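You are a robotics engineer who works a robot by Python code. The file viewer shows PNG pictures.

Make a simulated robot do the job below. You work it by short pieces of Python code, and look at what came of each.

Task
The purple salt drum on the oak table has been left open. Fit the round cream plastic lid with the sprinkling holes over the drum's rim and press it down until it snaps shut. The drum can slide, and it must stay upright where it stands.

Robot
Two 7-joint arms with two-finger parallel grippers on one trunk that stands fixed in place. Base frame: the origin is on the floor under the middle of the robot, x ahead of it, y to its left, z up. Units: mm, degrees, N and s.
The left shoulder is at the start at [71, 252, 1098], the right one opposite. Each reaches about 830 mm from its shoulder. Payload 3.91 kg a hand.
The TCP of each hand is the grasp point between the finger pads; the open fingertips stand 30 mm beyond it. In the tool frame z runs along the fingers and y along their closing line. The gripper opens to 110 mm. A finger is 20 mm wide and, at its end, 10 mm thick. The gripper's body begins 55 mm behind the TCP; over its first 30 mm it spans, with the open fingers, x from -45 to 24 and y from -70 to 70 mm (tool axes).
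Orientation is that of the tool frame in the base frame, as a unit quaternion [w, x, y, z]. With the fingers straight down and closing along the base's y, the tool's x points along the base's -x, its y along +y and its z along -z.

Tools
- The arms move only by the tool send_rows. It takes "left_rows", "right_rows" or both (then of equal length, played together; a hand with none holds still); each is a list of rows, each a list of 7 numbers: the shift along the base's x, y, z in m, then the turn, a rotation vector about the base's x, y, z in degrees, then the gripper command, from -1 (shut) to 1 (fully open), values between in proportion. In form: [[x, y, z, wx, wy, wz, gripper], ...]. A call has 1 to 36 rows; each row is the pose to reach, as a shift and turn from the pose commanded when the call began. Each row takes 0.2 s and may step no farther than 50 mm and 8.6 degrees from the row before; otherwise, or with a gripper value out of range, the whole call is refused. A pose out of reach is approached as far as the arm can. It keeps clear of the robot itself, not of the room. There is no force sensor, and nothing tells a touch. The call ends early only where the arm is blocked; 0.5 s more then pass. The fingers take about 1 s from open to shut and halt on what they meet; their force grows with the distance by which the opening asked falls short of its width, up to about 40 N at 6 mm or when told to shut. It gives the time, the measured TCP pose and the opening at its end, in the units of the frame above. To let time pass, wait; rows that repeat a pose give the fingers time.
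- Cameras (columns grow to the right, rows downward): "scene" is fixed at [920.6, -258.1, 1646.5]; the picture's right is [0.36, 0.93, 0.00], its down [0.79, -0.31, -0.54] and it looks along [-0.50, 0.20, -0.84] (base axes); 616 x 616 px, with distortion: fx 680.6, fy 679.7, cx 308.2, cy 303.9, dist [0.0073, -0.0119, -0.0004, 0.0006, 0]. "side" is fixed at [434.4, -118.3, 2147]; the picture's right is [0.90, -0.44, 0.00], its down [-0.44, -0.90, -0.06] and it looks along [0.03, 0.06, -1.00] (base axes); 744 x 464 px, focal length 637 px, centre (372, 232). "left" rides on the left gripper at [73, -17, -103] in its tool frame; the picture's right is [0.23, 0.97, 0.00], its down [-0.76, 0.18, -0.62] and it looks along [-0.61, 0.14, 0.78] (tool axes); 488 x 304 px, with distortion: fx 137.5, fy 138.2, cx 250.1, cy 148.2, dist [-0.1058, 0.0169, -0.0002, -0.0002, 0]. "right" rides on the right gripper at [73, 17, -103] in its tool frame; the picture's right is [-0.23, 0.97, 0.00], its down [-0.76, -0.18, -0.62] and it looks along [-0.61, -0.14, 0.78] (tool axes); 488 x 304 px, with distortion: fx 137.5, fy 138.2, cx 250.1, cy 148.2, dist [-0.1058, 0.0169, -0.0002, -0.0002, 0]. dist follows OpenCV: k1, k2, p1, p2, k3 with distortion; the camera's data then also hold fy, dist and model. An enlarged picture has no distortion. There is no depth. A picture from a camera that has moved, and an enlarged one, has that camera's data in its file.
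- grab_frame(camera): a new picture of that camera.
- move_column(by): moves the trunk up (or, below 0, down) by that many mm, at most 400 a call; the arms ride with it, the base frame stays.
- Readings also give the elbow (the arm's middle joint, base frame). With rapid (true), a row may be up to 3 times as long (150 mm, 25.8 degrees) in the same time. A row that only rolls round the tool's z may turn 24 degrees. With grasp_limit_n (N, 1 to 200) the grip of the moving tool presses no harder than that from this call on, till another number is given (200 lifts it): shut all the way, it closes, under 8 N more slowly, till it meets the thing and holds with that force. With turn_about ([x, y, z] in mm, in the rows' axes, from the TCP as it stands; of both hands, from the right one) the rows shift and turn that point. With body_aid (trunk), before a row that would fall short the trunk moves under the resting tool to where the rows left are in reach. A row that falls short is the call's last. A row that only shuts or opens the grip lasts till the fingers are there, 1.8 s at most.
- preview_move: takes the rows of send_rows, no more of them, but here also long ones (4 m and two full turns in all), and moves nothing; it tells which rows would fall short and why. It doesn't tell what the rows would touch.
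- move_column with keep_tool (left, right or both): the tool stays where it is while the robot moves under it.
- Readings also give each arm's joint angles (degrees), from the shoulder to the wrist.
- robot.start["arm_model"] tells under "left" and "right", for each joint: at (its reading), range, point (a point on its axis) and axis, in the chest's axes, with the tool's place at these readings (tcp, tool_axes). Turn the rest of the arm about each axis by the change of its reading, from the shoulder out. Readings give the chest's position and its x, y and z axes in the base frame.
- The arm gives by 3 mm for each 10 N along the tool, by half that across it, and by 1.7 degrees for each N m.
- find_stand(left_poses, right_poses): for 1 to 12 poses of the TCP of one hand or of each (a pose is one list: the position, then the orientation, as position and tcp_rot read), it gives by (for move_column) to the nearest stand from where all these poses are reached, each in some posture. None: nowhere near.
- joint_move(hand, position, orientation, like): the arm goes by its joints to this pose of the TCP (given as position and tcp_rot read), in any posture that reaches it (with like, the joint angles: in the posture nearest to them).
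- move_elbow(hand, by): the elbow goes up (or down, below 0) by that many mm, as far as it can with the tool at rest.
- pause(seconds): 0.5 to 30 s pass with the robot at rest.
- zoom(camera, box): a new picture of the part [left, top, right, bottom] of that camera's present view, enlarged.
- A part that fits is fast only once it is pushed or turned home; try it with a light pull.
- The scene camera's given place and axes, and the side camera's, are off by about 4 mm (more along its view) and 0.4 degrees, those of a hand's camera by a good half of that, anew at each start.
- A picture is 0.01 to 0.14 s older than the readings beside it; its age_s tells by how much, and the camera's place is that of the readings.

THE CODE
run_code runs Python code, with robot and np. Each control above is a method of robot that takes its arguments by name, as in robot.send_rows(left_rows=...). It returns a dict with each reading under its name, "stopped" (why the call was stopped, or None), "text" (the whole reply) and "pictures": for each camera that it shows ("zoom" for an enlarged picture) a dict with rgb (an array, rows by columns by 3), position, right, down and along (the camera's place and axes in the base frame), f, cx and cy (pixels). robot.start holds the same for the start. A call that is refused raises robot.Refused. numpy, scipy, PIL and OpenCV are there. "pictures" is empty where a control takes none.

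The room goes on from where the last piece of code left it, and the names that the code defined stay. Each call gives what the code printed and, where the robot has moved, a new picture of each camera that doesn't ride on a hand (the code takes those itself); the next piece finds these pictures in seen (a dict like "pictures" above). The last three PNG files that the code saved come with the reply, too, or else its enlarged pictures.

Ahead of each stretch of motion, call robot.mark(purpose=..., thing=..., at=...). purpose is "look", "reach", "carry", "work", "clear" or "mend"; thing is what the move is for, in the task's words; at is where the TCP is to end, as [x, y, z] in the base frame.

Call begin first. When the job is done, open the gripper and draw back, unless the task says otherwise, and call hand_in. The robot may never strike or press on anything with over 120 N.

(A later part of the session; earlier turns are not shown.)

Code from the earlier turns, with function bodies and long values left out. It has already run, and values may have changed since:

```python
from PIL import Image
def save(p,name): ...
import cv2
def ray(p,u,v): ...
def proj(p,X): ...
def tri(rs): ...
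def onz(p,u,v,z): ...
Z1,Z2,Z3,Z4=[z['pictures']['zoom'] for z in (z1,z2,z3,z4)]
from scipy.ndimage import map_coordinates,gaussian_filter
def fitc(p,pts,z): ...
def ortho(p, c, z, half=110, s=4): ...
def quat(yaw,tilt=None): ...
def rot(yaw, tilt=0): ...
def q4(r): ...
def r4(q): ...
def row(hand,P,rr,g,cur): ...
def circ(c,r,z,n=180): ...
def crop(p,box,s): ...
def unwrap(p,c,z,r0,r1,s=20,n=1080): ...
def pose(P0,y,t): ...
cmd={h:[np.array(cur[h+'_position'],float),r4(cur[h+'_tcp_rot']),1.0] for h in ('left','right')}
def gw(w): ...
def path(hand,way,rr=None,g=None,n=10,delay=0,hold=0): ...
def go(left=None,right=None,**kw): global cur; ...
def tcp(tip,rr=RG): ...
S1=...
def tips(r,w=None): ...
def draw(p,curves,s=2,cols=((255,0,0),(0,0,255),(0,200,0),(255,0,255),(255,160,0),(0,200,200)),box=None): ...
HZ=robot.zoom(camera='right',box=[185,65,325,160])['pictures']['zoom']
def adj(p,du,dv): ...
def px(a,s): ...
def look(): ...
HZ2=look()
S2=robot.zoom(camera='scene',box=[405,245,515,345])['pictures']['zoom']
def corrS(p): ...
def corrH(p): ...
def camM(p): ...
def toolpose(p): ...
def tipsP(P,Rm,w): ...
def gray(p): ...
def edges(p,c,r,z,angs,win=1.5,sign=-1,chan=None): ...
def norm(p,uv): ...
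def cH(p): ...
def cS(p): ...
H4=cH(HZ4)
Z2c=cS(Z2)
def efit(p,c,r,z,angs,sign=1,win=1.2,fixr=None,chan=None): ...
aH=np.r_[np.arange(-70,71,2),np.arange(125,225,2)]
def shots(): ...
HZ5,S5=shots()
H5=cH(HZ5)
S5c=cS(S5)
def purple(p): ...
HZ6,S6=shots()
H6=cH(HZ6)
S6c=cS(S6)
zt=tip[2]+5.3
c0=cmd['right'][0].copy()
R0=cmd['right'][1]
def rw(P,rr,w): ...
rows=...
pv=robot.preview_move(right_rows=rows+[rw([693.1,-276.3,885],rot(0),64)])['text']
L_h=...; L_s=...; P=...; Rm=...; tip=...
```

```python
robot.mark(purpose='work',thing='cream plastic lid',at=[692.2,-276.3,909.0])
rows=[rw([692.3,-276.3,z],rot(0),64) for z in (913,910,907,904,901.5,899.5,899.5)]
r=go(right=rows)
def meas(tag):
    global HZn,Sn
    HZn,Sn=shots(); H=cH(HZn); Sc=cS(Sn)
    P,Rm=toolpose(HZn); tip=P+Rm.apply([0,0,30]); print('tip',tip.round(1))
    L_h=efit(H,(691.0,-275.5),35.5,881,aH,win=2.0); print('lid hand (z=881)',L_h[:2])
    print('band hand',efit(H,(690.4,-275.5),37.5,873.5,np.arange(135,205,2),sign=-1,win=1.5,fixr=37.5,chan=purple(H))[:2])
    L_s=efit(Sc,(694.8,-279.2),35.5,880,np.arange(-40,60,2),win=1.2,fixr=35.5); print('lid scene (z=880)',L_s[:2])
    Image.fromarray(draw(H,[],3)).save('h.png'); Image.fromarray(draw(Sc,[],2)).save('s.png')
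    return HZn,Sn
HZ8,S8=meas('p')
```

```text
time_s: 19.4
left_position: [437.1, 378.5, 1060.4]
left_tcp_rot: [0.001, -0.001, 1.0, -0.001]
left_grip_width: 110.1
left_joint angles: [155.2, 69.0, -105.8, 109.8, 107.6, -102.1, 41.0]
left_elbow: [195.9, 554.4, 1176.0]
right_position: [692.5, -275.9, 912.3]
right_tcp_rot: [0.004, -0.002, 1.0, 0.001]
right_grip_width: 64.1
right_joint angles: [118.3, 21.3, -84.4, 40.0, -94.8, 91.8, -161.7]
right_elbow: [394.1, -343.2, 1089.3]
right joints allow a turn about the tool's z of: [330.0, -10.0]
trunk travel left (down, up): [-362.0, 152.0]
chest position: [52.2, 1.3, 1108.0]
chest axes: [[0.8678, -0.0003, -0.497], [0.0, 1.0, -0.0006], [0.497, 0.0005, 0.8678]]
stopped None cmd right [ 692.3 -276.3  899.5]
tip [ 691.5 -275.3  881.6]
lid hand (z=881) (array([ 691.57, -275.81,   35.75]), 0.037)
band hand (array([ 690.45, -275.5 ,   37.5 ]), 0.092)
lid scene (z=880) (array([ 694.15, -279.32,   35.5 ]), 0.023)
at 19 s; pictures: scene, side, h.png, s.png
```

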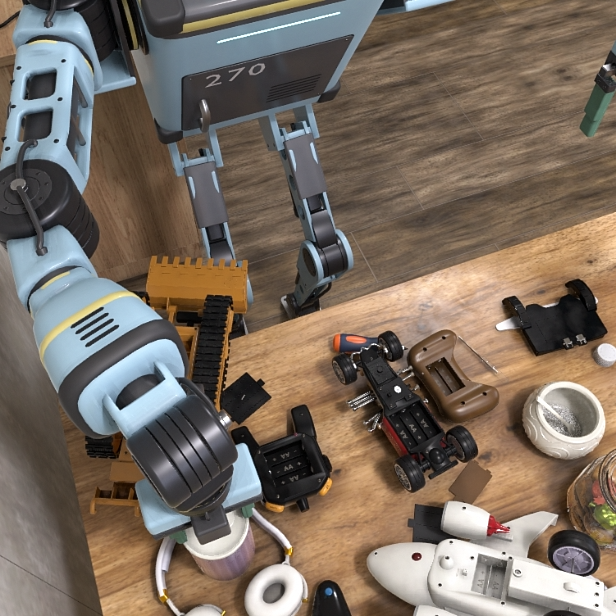

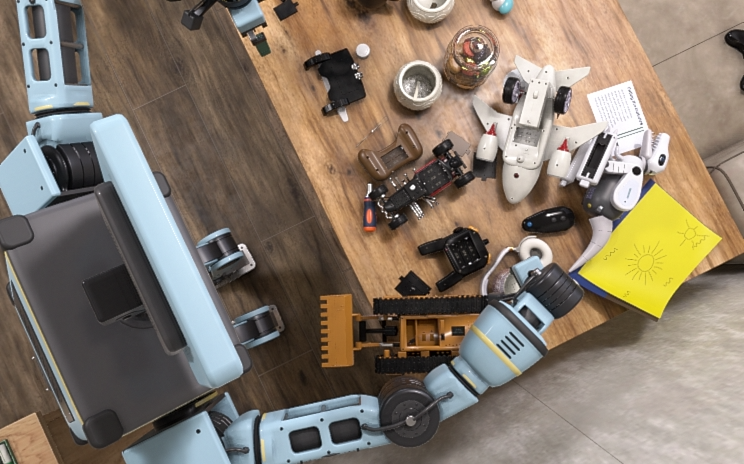

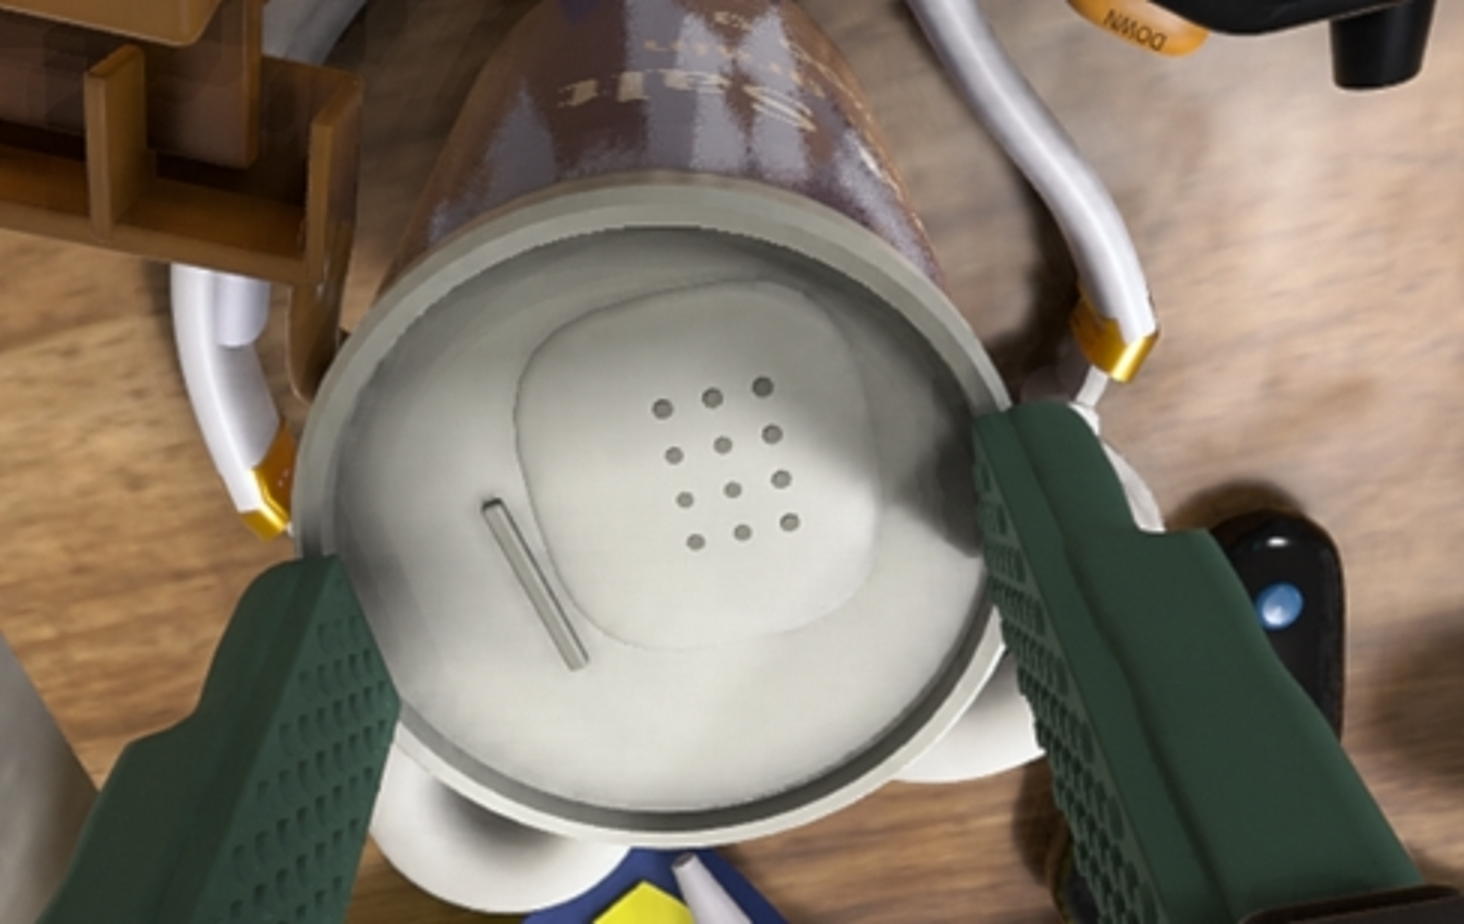

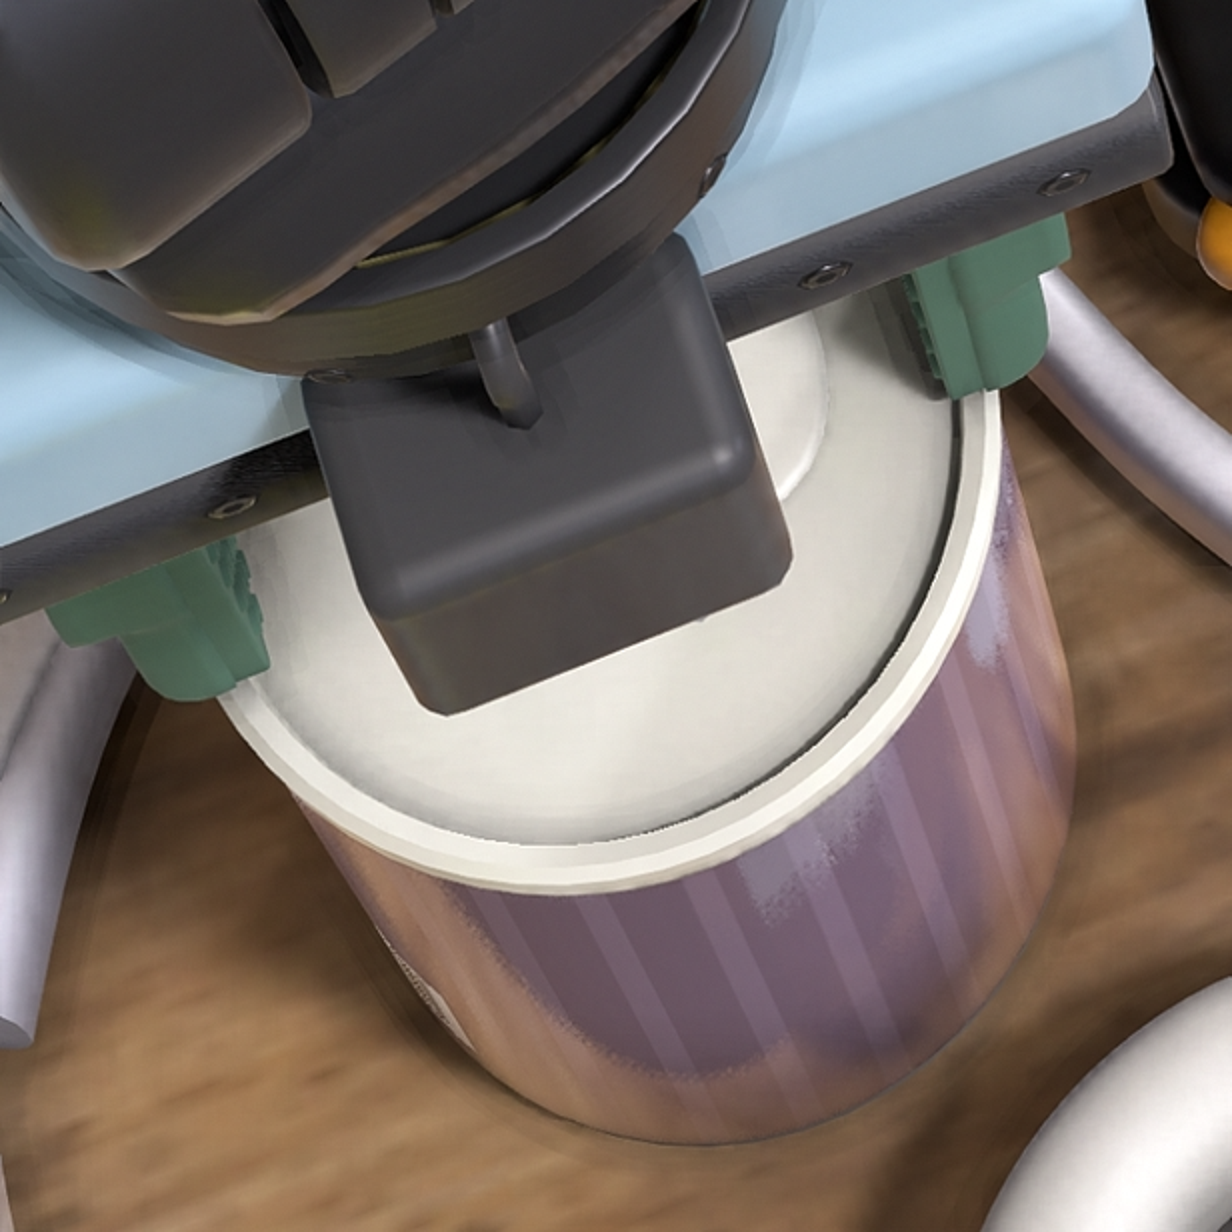

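```python
rows=[rw([692.3,-276.3,z],rot(0),64) for z in (897.5,895.5,893.5,892,892)]
r=go(right=rows)
HZ9,S9=meas('p')
```

```text
time_s: 20.5
left_position: [435.4, 378.7, 1061.1]
left_tcp_rot: [0.002, -0.001, 1.0, -0.001]
left_grip_width: 110.1
left_joint angles: [155.2, 69.0, -105.8, 109.8, 107.6, -102.1, 41.0]
left_elbow: [195.9, 554.4, 1176.0]
right_position: [692.4, -275.9, 912.2]
right_tcp_rot: [0.005, 0.0, 1.0, 0.002]
right_grip_width: 64.1
right_joint angles: [118.3, 21.2, -84.4, 39.7, -94.9, 91.6, -161.8]
right_elbow: [394.1, -343.2, 1089.3]
right joints allow a turn about the tool's z of: [330.0, -10.0]
trunk travel left (down, up): [-362.0, 152.0]
chest position: [50.9, 1.4, 1108.0]
chest axes: [[0.8683, -0.0004, -0.496], [0.0, 1.0, -0.0009], [0.496, 0.0008, 0.8683]]
stopped None cmd right [ 692.3 -276.3  892. ]
tip [ 692.3 -274.3  882.5]
lid hand (z=881) (array([ 692.89, -274.97,   36.01]), 0.043)
band hand (array([ 691.42, -274.69,   37.5 ]), 0.071)
lid scene (z=880) (array([ 694.15, -279.31,   35.5 ]), 0.03)
at 21 s; pictures: scene, side, h.png, s.png
```

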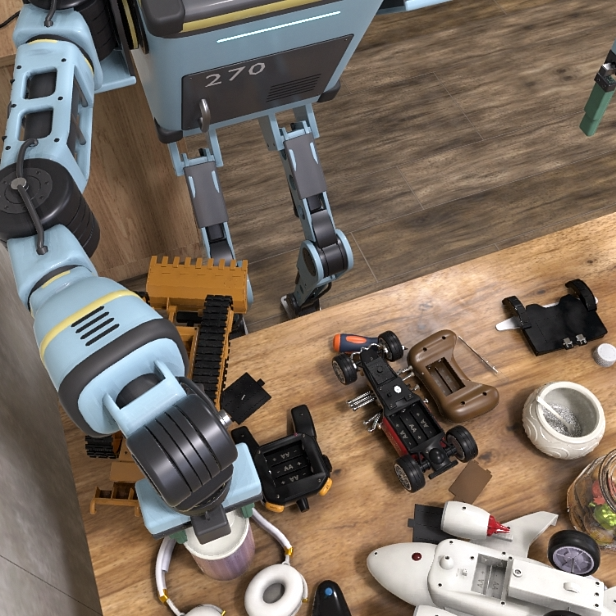

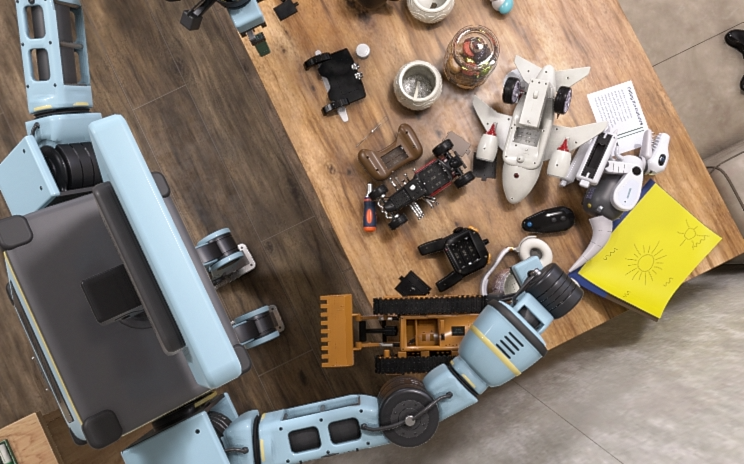

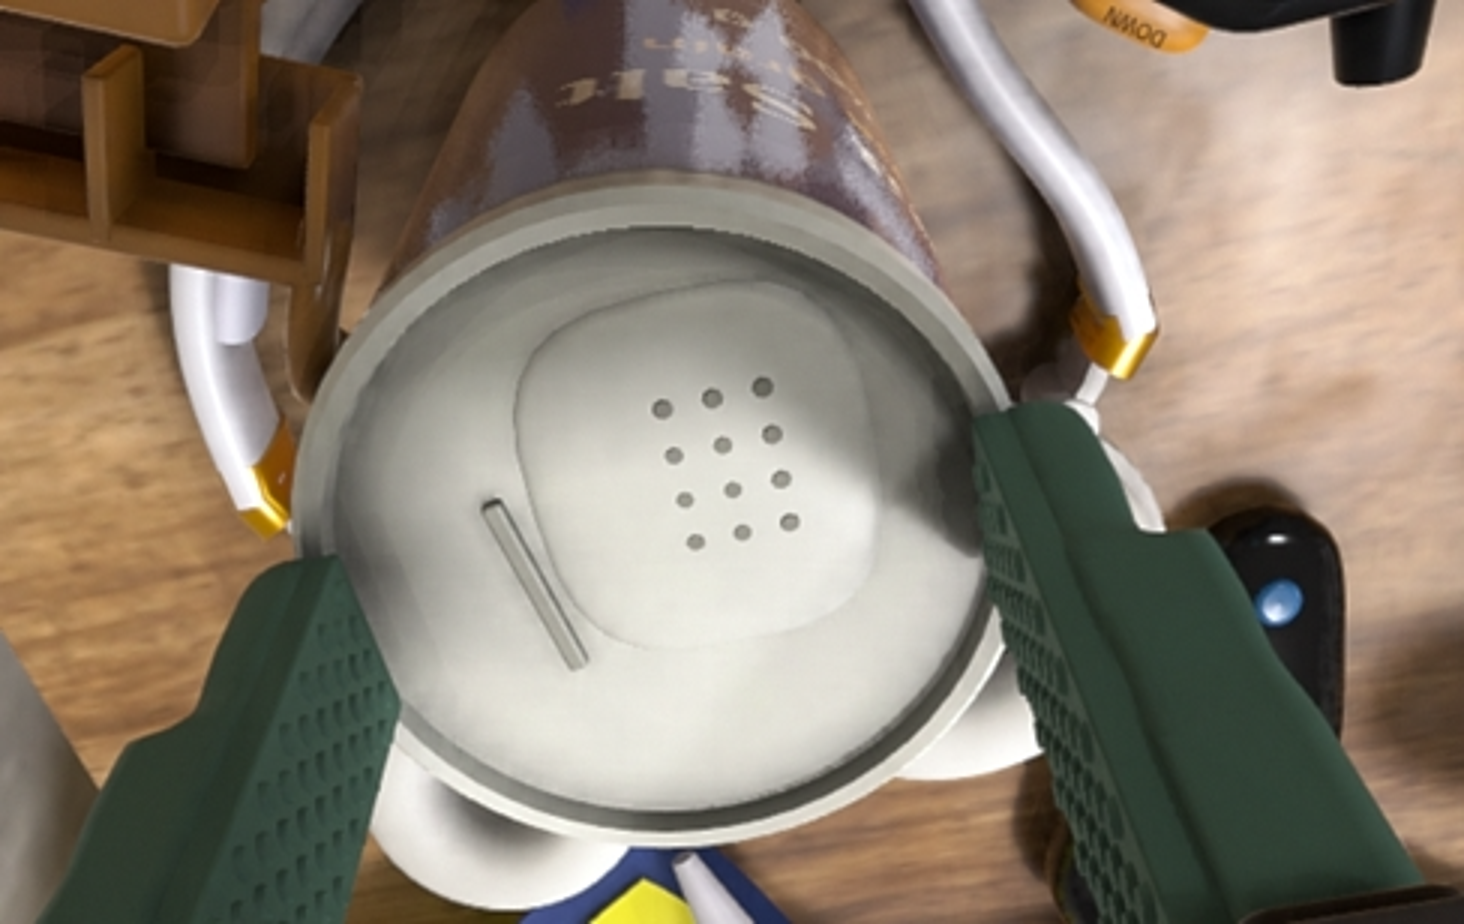

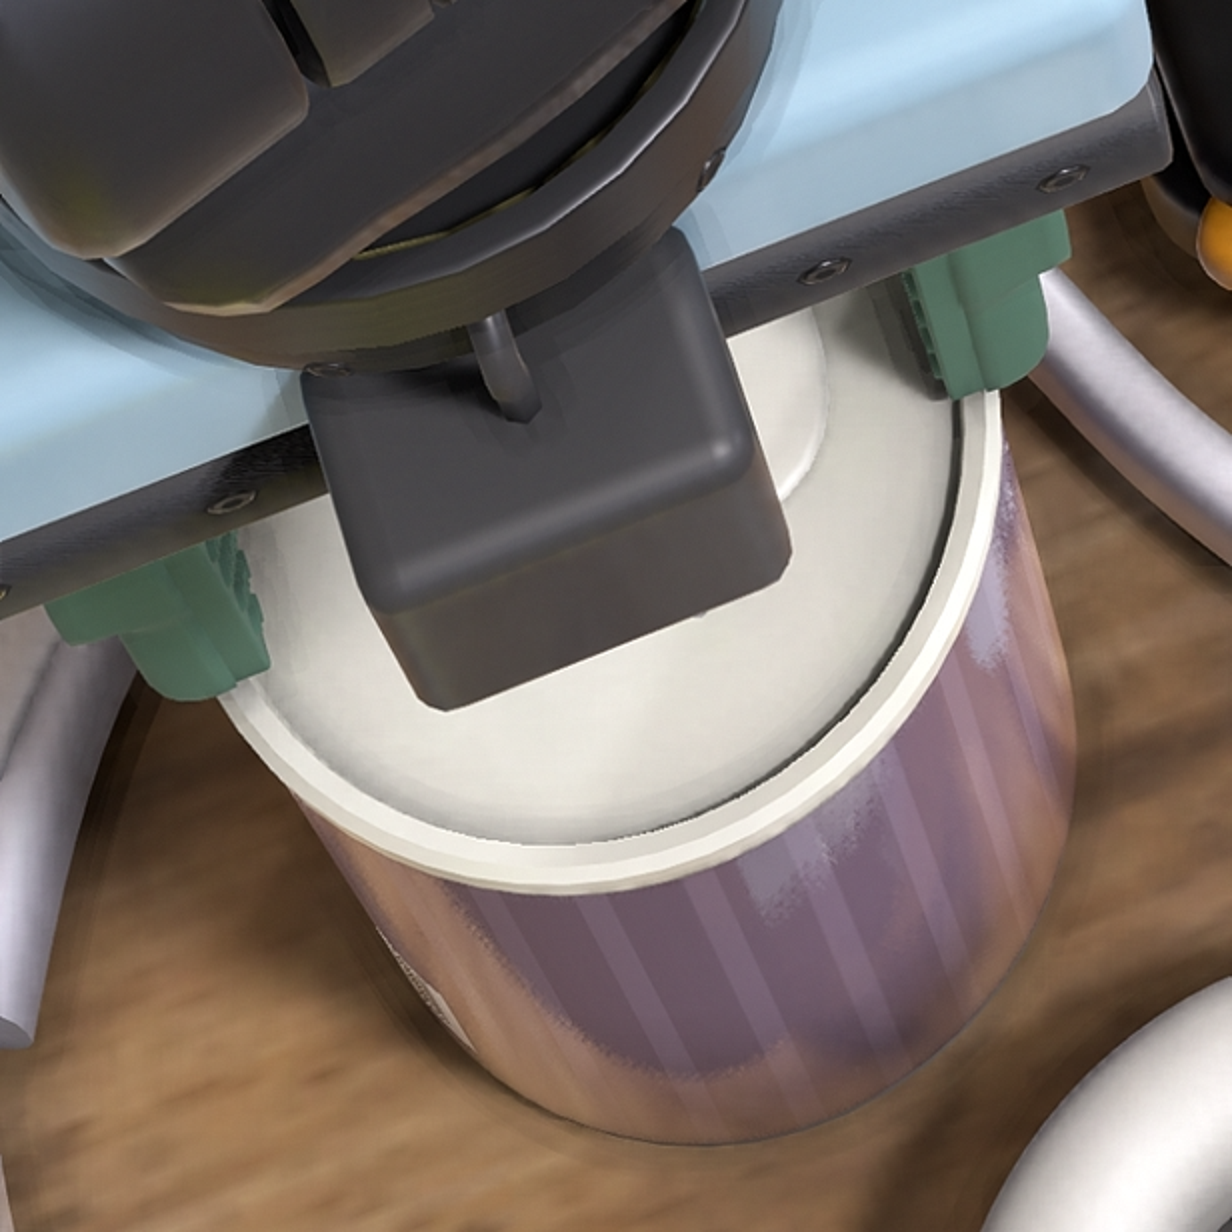

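```python
def orthog(p,c,z,hx,hy,s=3):
    ax=np.arange(-hx,hx,1/s); ay=np.arange(-hy,hy,1/s)
    X=c[0]+ax[:,None]+0*ay; Y=c[1]+ay[None,:]+0*ax[:,None]
    uv=proj(p,np.c_[X.ravel(),Y.ravel(),np.full(X.size,z)])
    g=p['rgb'].astype('f4').mean(2)
    return cv2.remap(g,uv[:,0].reshape(X.shape).astype('f4'),uv[:,1].reshape(X.shape).astype('f4'),cv2.INTER_LINEAR)
def hp(a,s=3): return gaussian_filter(a,0.5*s)-gaussian_filter(a,3*s)
def sweep(pa,pb,c,hx,hy,zs=np.arange(738,762,0.5)):
    sc=[np.corrcoef(hp(orthog(pa,c,z,hx,hy)).ravel(),hp(orthog(pb,c,z,hx,hy)).ravel())[0,1] for z in zs]
    i=int(np.argmax(sc)); return zs[i],round(sc[i],2)
S1c=cS(S1); H1c=cH(HZ)
for nm,pa,pb in (('1',H1c,S1c),('2',cH(HZ2),cS(S2)),('1-Z1',H1c,cS(Z1)),('2-Z1',cH(HZ2),cS(Z1))):
    print(nm,'holes',sweep(pa,pb,(460.5,178),9,7),'knot',sweep(pa,pb,(458,115),14,10),'front',sweep(pa,pb,(517,170),6,14),'rear',sweep(pa,pb,(420,160),8,25),'rearL',sweep(pa,pb,(425,205),10,14),'rearR',sweep(pa,pb,(425,120),12,14))
# left camera: a side view of the drum
pl2=robot.grab_frame(camera='left')['pictures']['left']; print(proj(pl2,[[692,-277,880]]))
Image.fromarray(pl2['rgb']).resize((976,608),Image.BICUBIC).save('l.png')
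Image.fromarray(np.vstack([crop(HZ5,(130,35,340,110),6),crop(HZ6,(130,35,340,110),6),crop(HZ9,(130,35,340,110),6)])).save('u.png')
Image.fromarray(np.vstack([crop(S5,(150,360,460,460),4),crop(S6,(150,360,460,460),4),crop(S9,(150,360,460,460),4)])).save('v.png')
```

```text
1 holes (np.float64(751.0), np.float64(0.76)) knot (np.float64(747.0), np.float64(0.89)) front (np.float64(757.0), np.float64(0.27)) rear (np.float64(753.0), np.float64(0.27)) rearL (np.float64(759.0), np.float64(0.42)) rearR (np.float64(747.0), np.float64(0.3))
2 holes (np.float64(753.5), np.float64(0.88)) knot (np.float64(745.5), np.float64(0.23)) front (np.float64(748.0), np.float64(0.44)) rear (np.float64(757.0), np.float64(0.07)) rearL (np.float64(740.5), np.float64(0.34)) rearR (np.float64(748.5), np.float64(0.59))
1-Z1 holes (np.float64(751.0), np.float64(0.79)) knot (np.float64(747.0), np.float64(0.88)) front (np.float64(741.0), np.float64(0.29)) rear (np.float64(747.5), np.float64(0.31)) rearL (np.float64(756.5), np.float64(0.2)) rearR (np.float64(747.0), np.float64(0.49))
2-Z1 holes (np.float64(753.5), np.float64(0.9)) knot (np.float64(749.0), np.float64(0.55)) front (np.float64(748.0), np.float64(0.6)) rear (np.float64(748.5), np.float64(0.35)) rearL (np.float64(750.5), np.float64(0.34)) rearR (np.float64(748.5), np.float64(0.89))
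[[ -1.88147586 132.59834767]]
at 21 s; pictures: l.png, u.png, v.png
```

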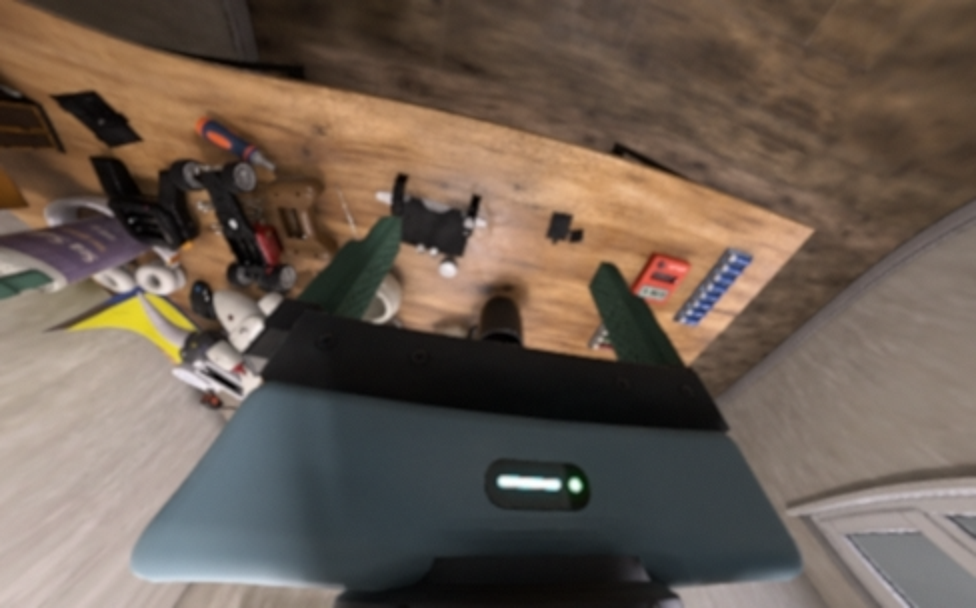

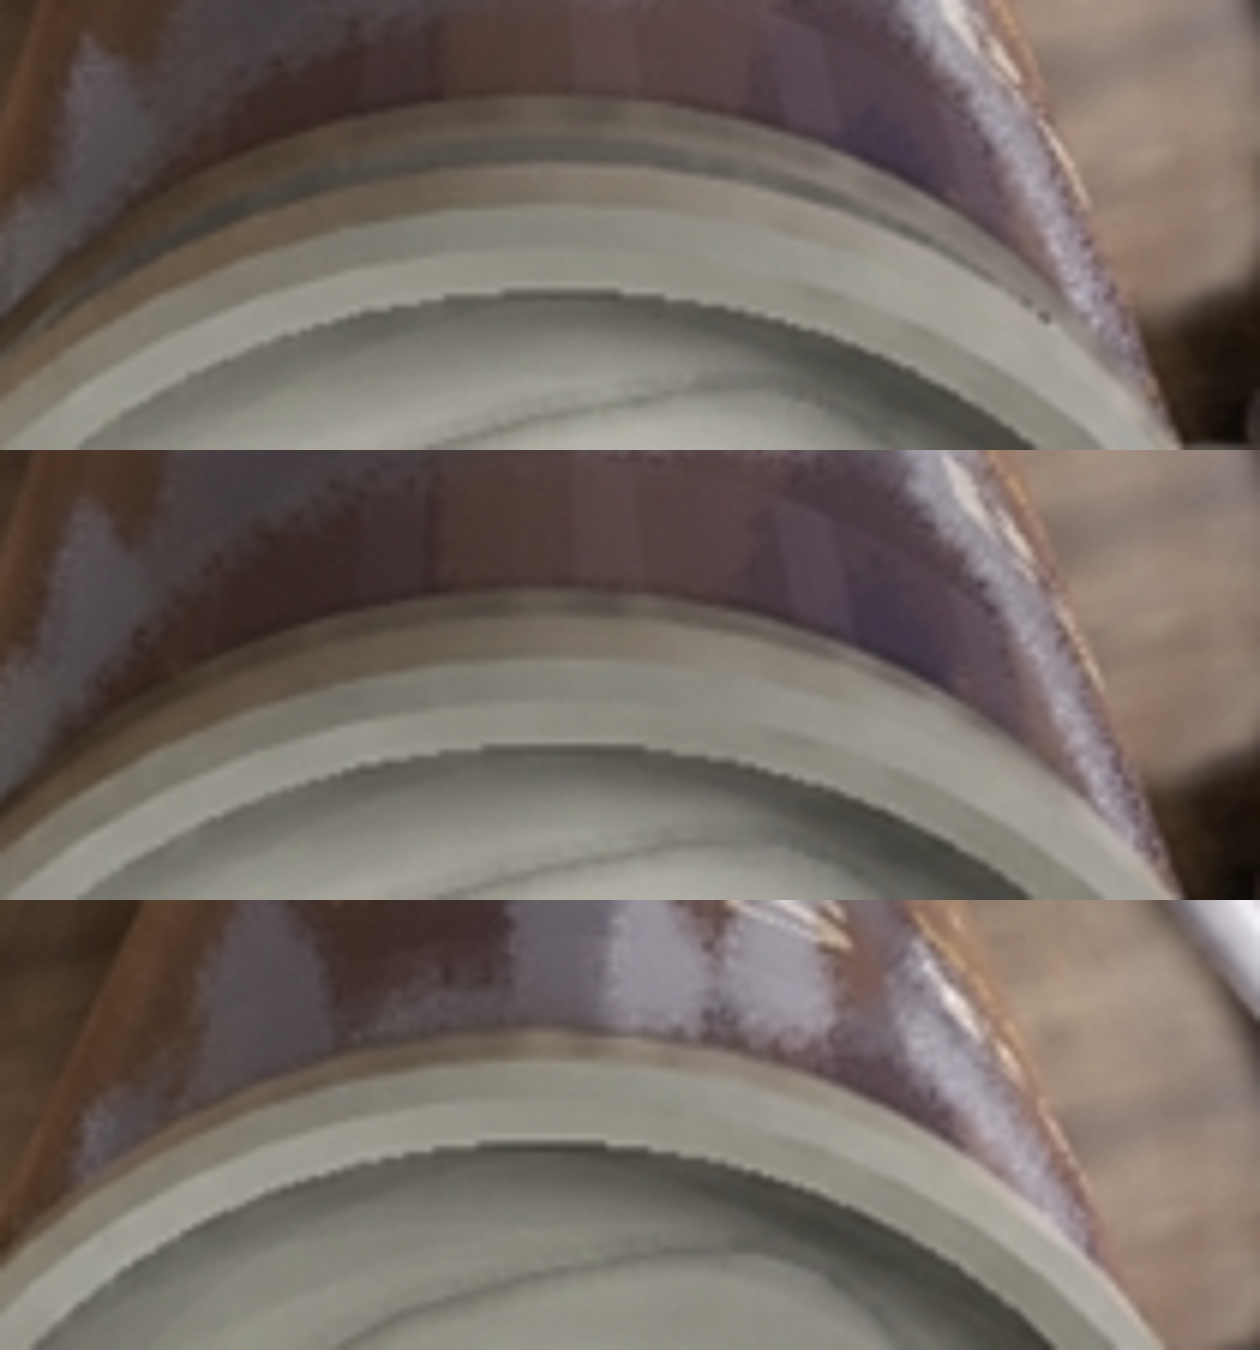

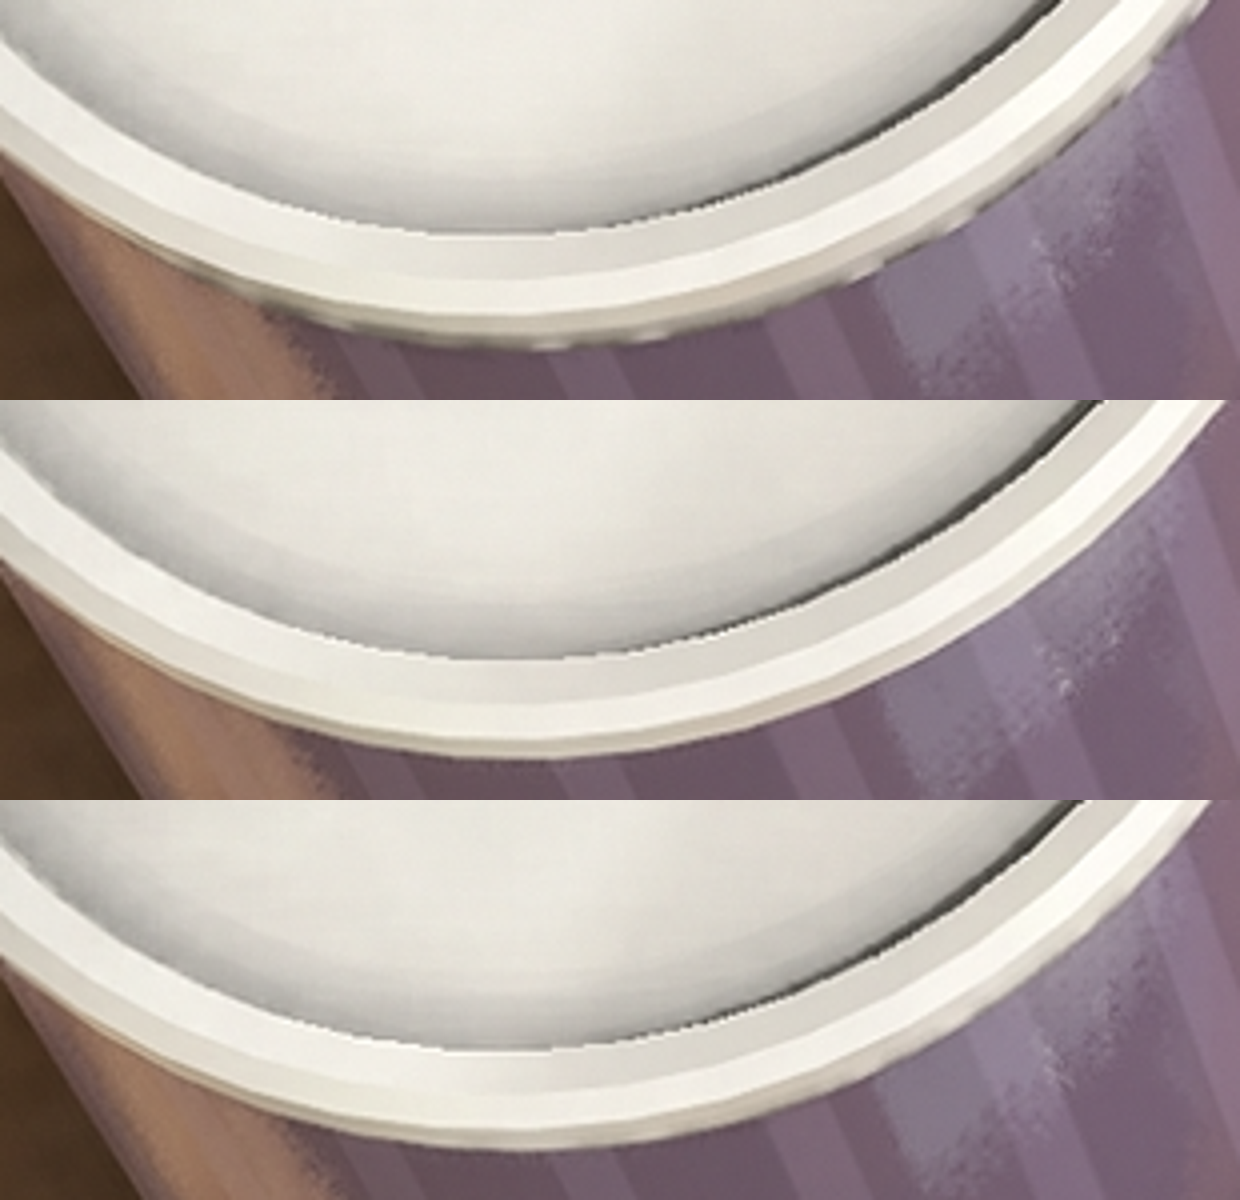

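```python
robot.mark(purpose='reach',thing='edge of the cream plastic lid, to try it with a light pull',at=[692.2,-276.3,908.0])
X0,Y0=692.2,-276.3
rows=[rw([X0,Y0,z],rot(0),w) for z,w in ((899,64),(908,64),(915,64),(917,64),(917,88),(912,88),(908,88),(908,88),(908,-1))]
r=go(right=rows,grasp_limit_n=18)
HZa,Sa=shots(); print(toolpose(HZa)[0])
Image.fromarray(draw(HZa,[],3)).save('h.png'); Image.fromarray(draw(Sa,[],2)).save('s.png')
```

```text
time_s: 23.6
left_position: [439.7, 377.8, 1060.3]
left_tcp_rot: [0.0, 0.0, 1.0, -0.001]
left_grip_width: 110.1
left_joint angles: [155.3, 69.0, -105.7, 109.7, 107.6, -102.2, 41.0]
left_elbow: [195.9, 554.4, 1176.0]
right_position: [693.0, -274.5, 907.7]
right_tcp_rot: [-0.001, -0.001, 1.0, 0.001]
right_grip_width: 74.5
right_joint angles: [118.1, 21.3, -84.5, 39.9, -94.7, 91.8, -161.7]
right_elbow: [392.7, -347.1, 1092.2]
right joints allow a turn about the tool's z of: [330.0, -10.0]
trunk travel left (down, up): [-362.0, 152.0]
chest position: [53.0, 0.9, 1108.2]
chest axes: [[0.8667, 0.0, -0.4988], [0.0, 1.0, 0.0], [0.4988, 0.0, 0.8667]]
stopped None cmd right [ 692.2 -276.3  908. ]
[ 692.54268747 -275.5006899   908.18880068]
at 24 s; pictures: scene, side, h.png, s.png
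```

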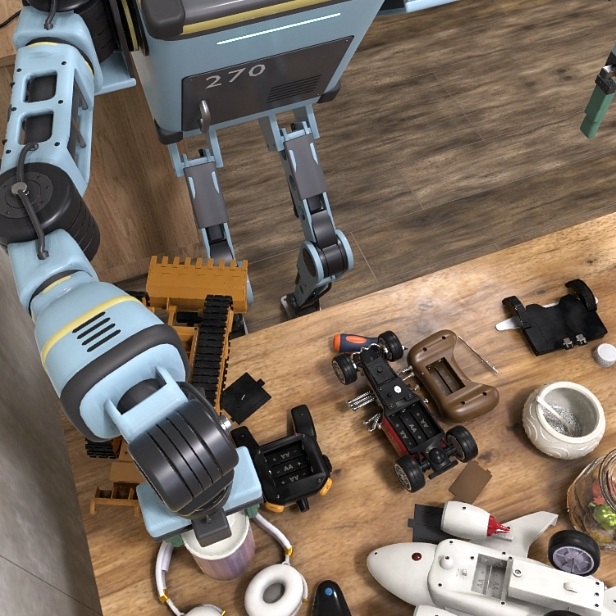

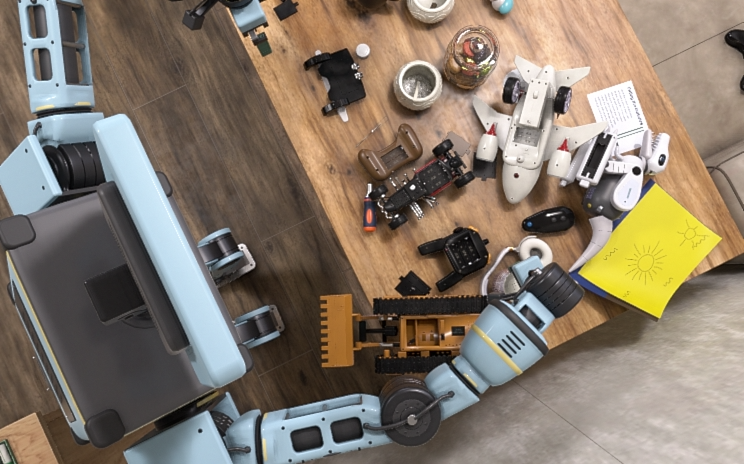

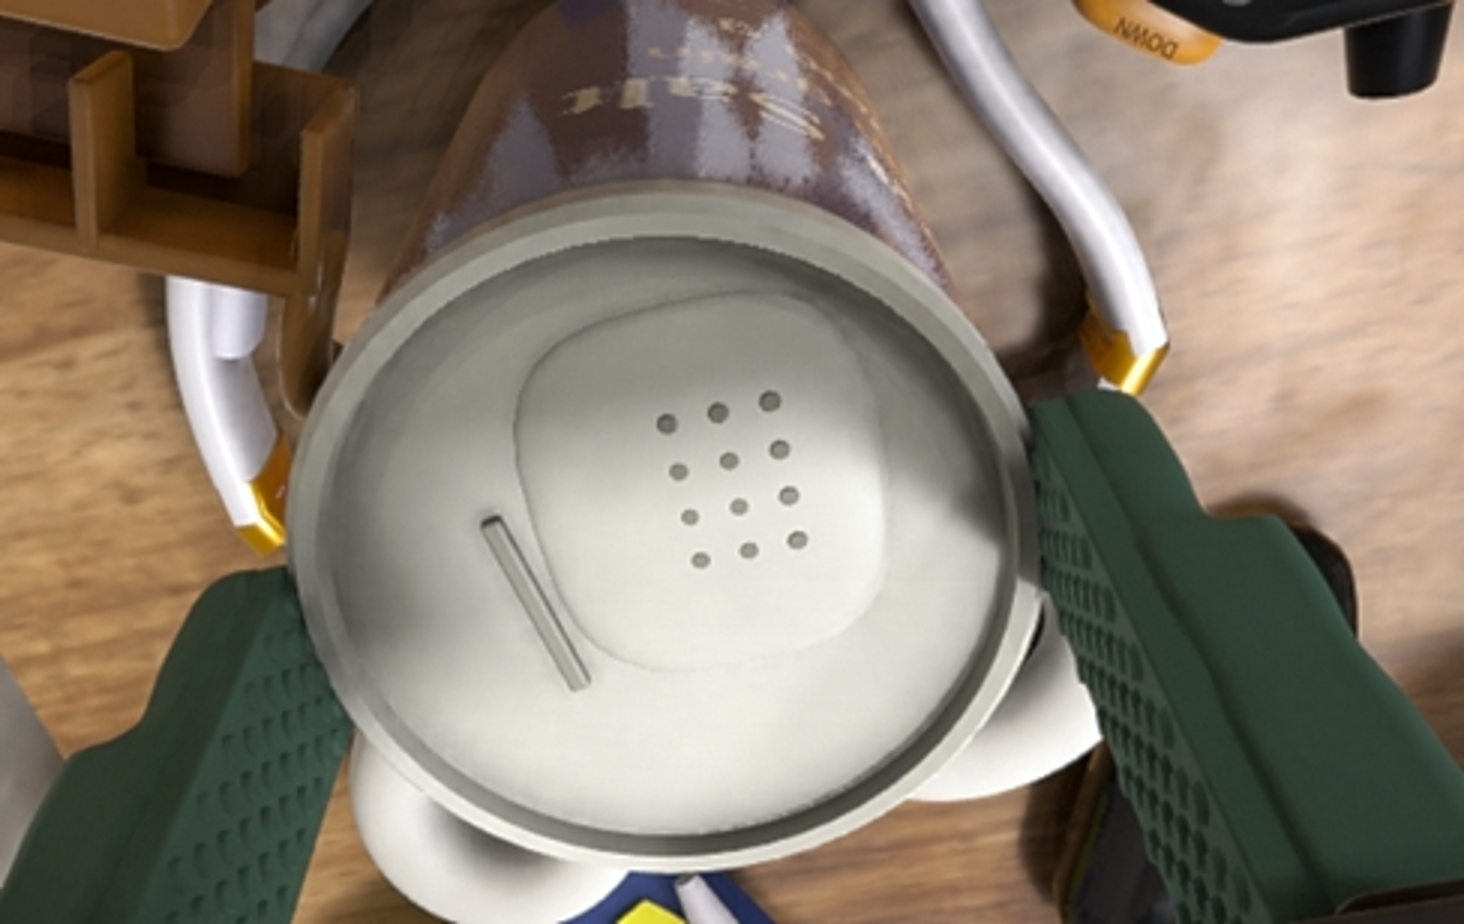

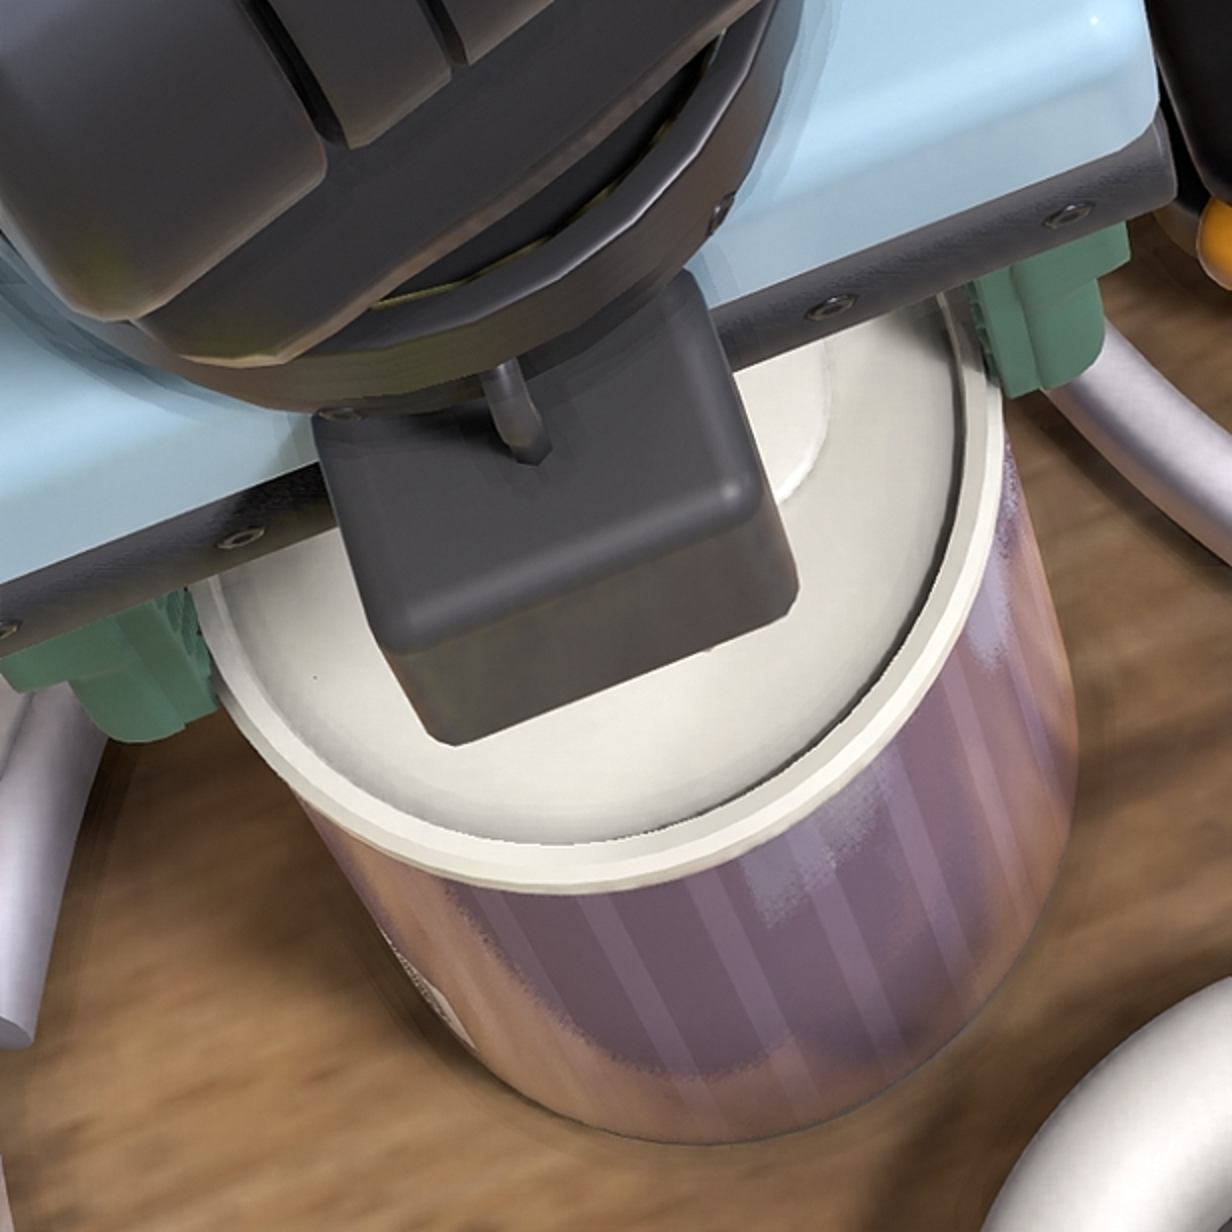

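```python
robot.mark(purpose='work',thing='cream plastic lid (light pull to check the snap)',at=[X0,Y0,911.0])
r=go(right=[rw([X0,Y0,z],rot(0),-1) for z in (909.5,911,911)])
HZb,Sb=shots(); print(toolpose(HZb)[0])
def shift(pa,pb,box):
    l,t,rr,b=box; A=pa['rgb'].astype('f4').mean(2); B=pb['rgb'].astype('f4').mean(2)
    m=8; res=cv2.matchTemplate(cv2.resize(B[t-m:b+m,l-m:rr+m],None,fx=8,fy=8,interpolation=cv2.INTER_CUBIC),cv2.resize(A[t:b,l:rr],None,fx=8,fy=8,interpolation=cv2.INTER_CUBIC),cv2.TM_CCOEFF_NORMED)
    _,v,_,loc=cv2.minMaxLoc(res); return (loc[0]/8-m,loc[1]/8-m,round(v,2))
for nm,box in (('lid holes',(210,125,280,195)),('drum label',(180,20,280,50)),('loader',(20,10,110,90))): print('hand',nm,shift(HZa,HZb,box))
for nm,box in (('lid edge',(200,400,420,435)),('drum base',(280,520,500,585)),('drum label',(190,460,240,530)),('gripper',(170,250,400,370))): print('scene',nm,shift(Sa,Sb,box))
Image.fromarray(np.vstack([crop(HZa,(60,0,400,110),4),crop(HZb,(60,0,400,110),4)])).save('h.png')
Image.fromarray(np.vstack([crop(Sa,(100,340,560,600),3),crop(Sb,(100,340,560,600),3)])).save('s.png')
```

```text
time_s: 24.3
left_position: [440.0, 377.6, 1060.2]
left_tcp_rot: [0.0, 0.0, 1.0, -0.001]
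left_grip_width: 110.1
left_joint angles: [155.3, 69.0, -105.7, 109.7, 107.6, -102.2, 41.0]
left_elbow: [195.9, 554.4, 1176.0]
right_position: [693.1, -274.7, 907.8]
right_tcp_rot: [-0.001, -0.001, 1.0, 0.0]
right_grip_width: 74.5
right_joint angles: [118.1, 21.3, -84.5, 39.9, -94.7, 91.9, -161.7]
right_elbow: [392.7, -347.1, 1092.2]
right joints allow a turn about the tool's z of: [330.0, -10.0]
trunk travel left (down, up): [-362.0, 152.0]
chest position: [53.4, 0.7, 1108.2]
chest axes: [[0.8665, 0.0001, -0.4991], [0.0, 1.0, 0.0001], [0.4991, -0.0001, 0.8665]]
stopped None cmd right [ 692.2 -276.3  911. ]
[ 692.7357836  -275.74116026  908.3200376 ]
hand lid holes (0.0, 0.0, 1.0)
hand drum label (0.125, 0.0, 0.99)
hand loader (0.875, -0.75, 0.99)
scene lid edge (-0.375, 0.25, 0.99)
scene drum base (-0.5, -0.125, 1.0)
scene drum label (-0.875, -0.125, 1.0)
scene gripper (-0.5, 0.75, 1.0)
at 24 s; pictures: scene, side, h.png, s.png
```

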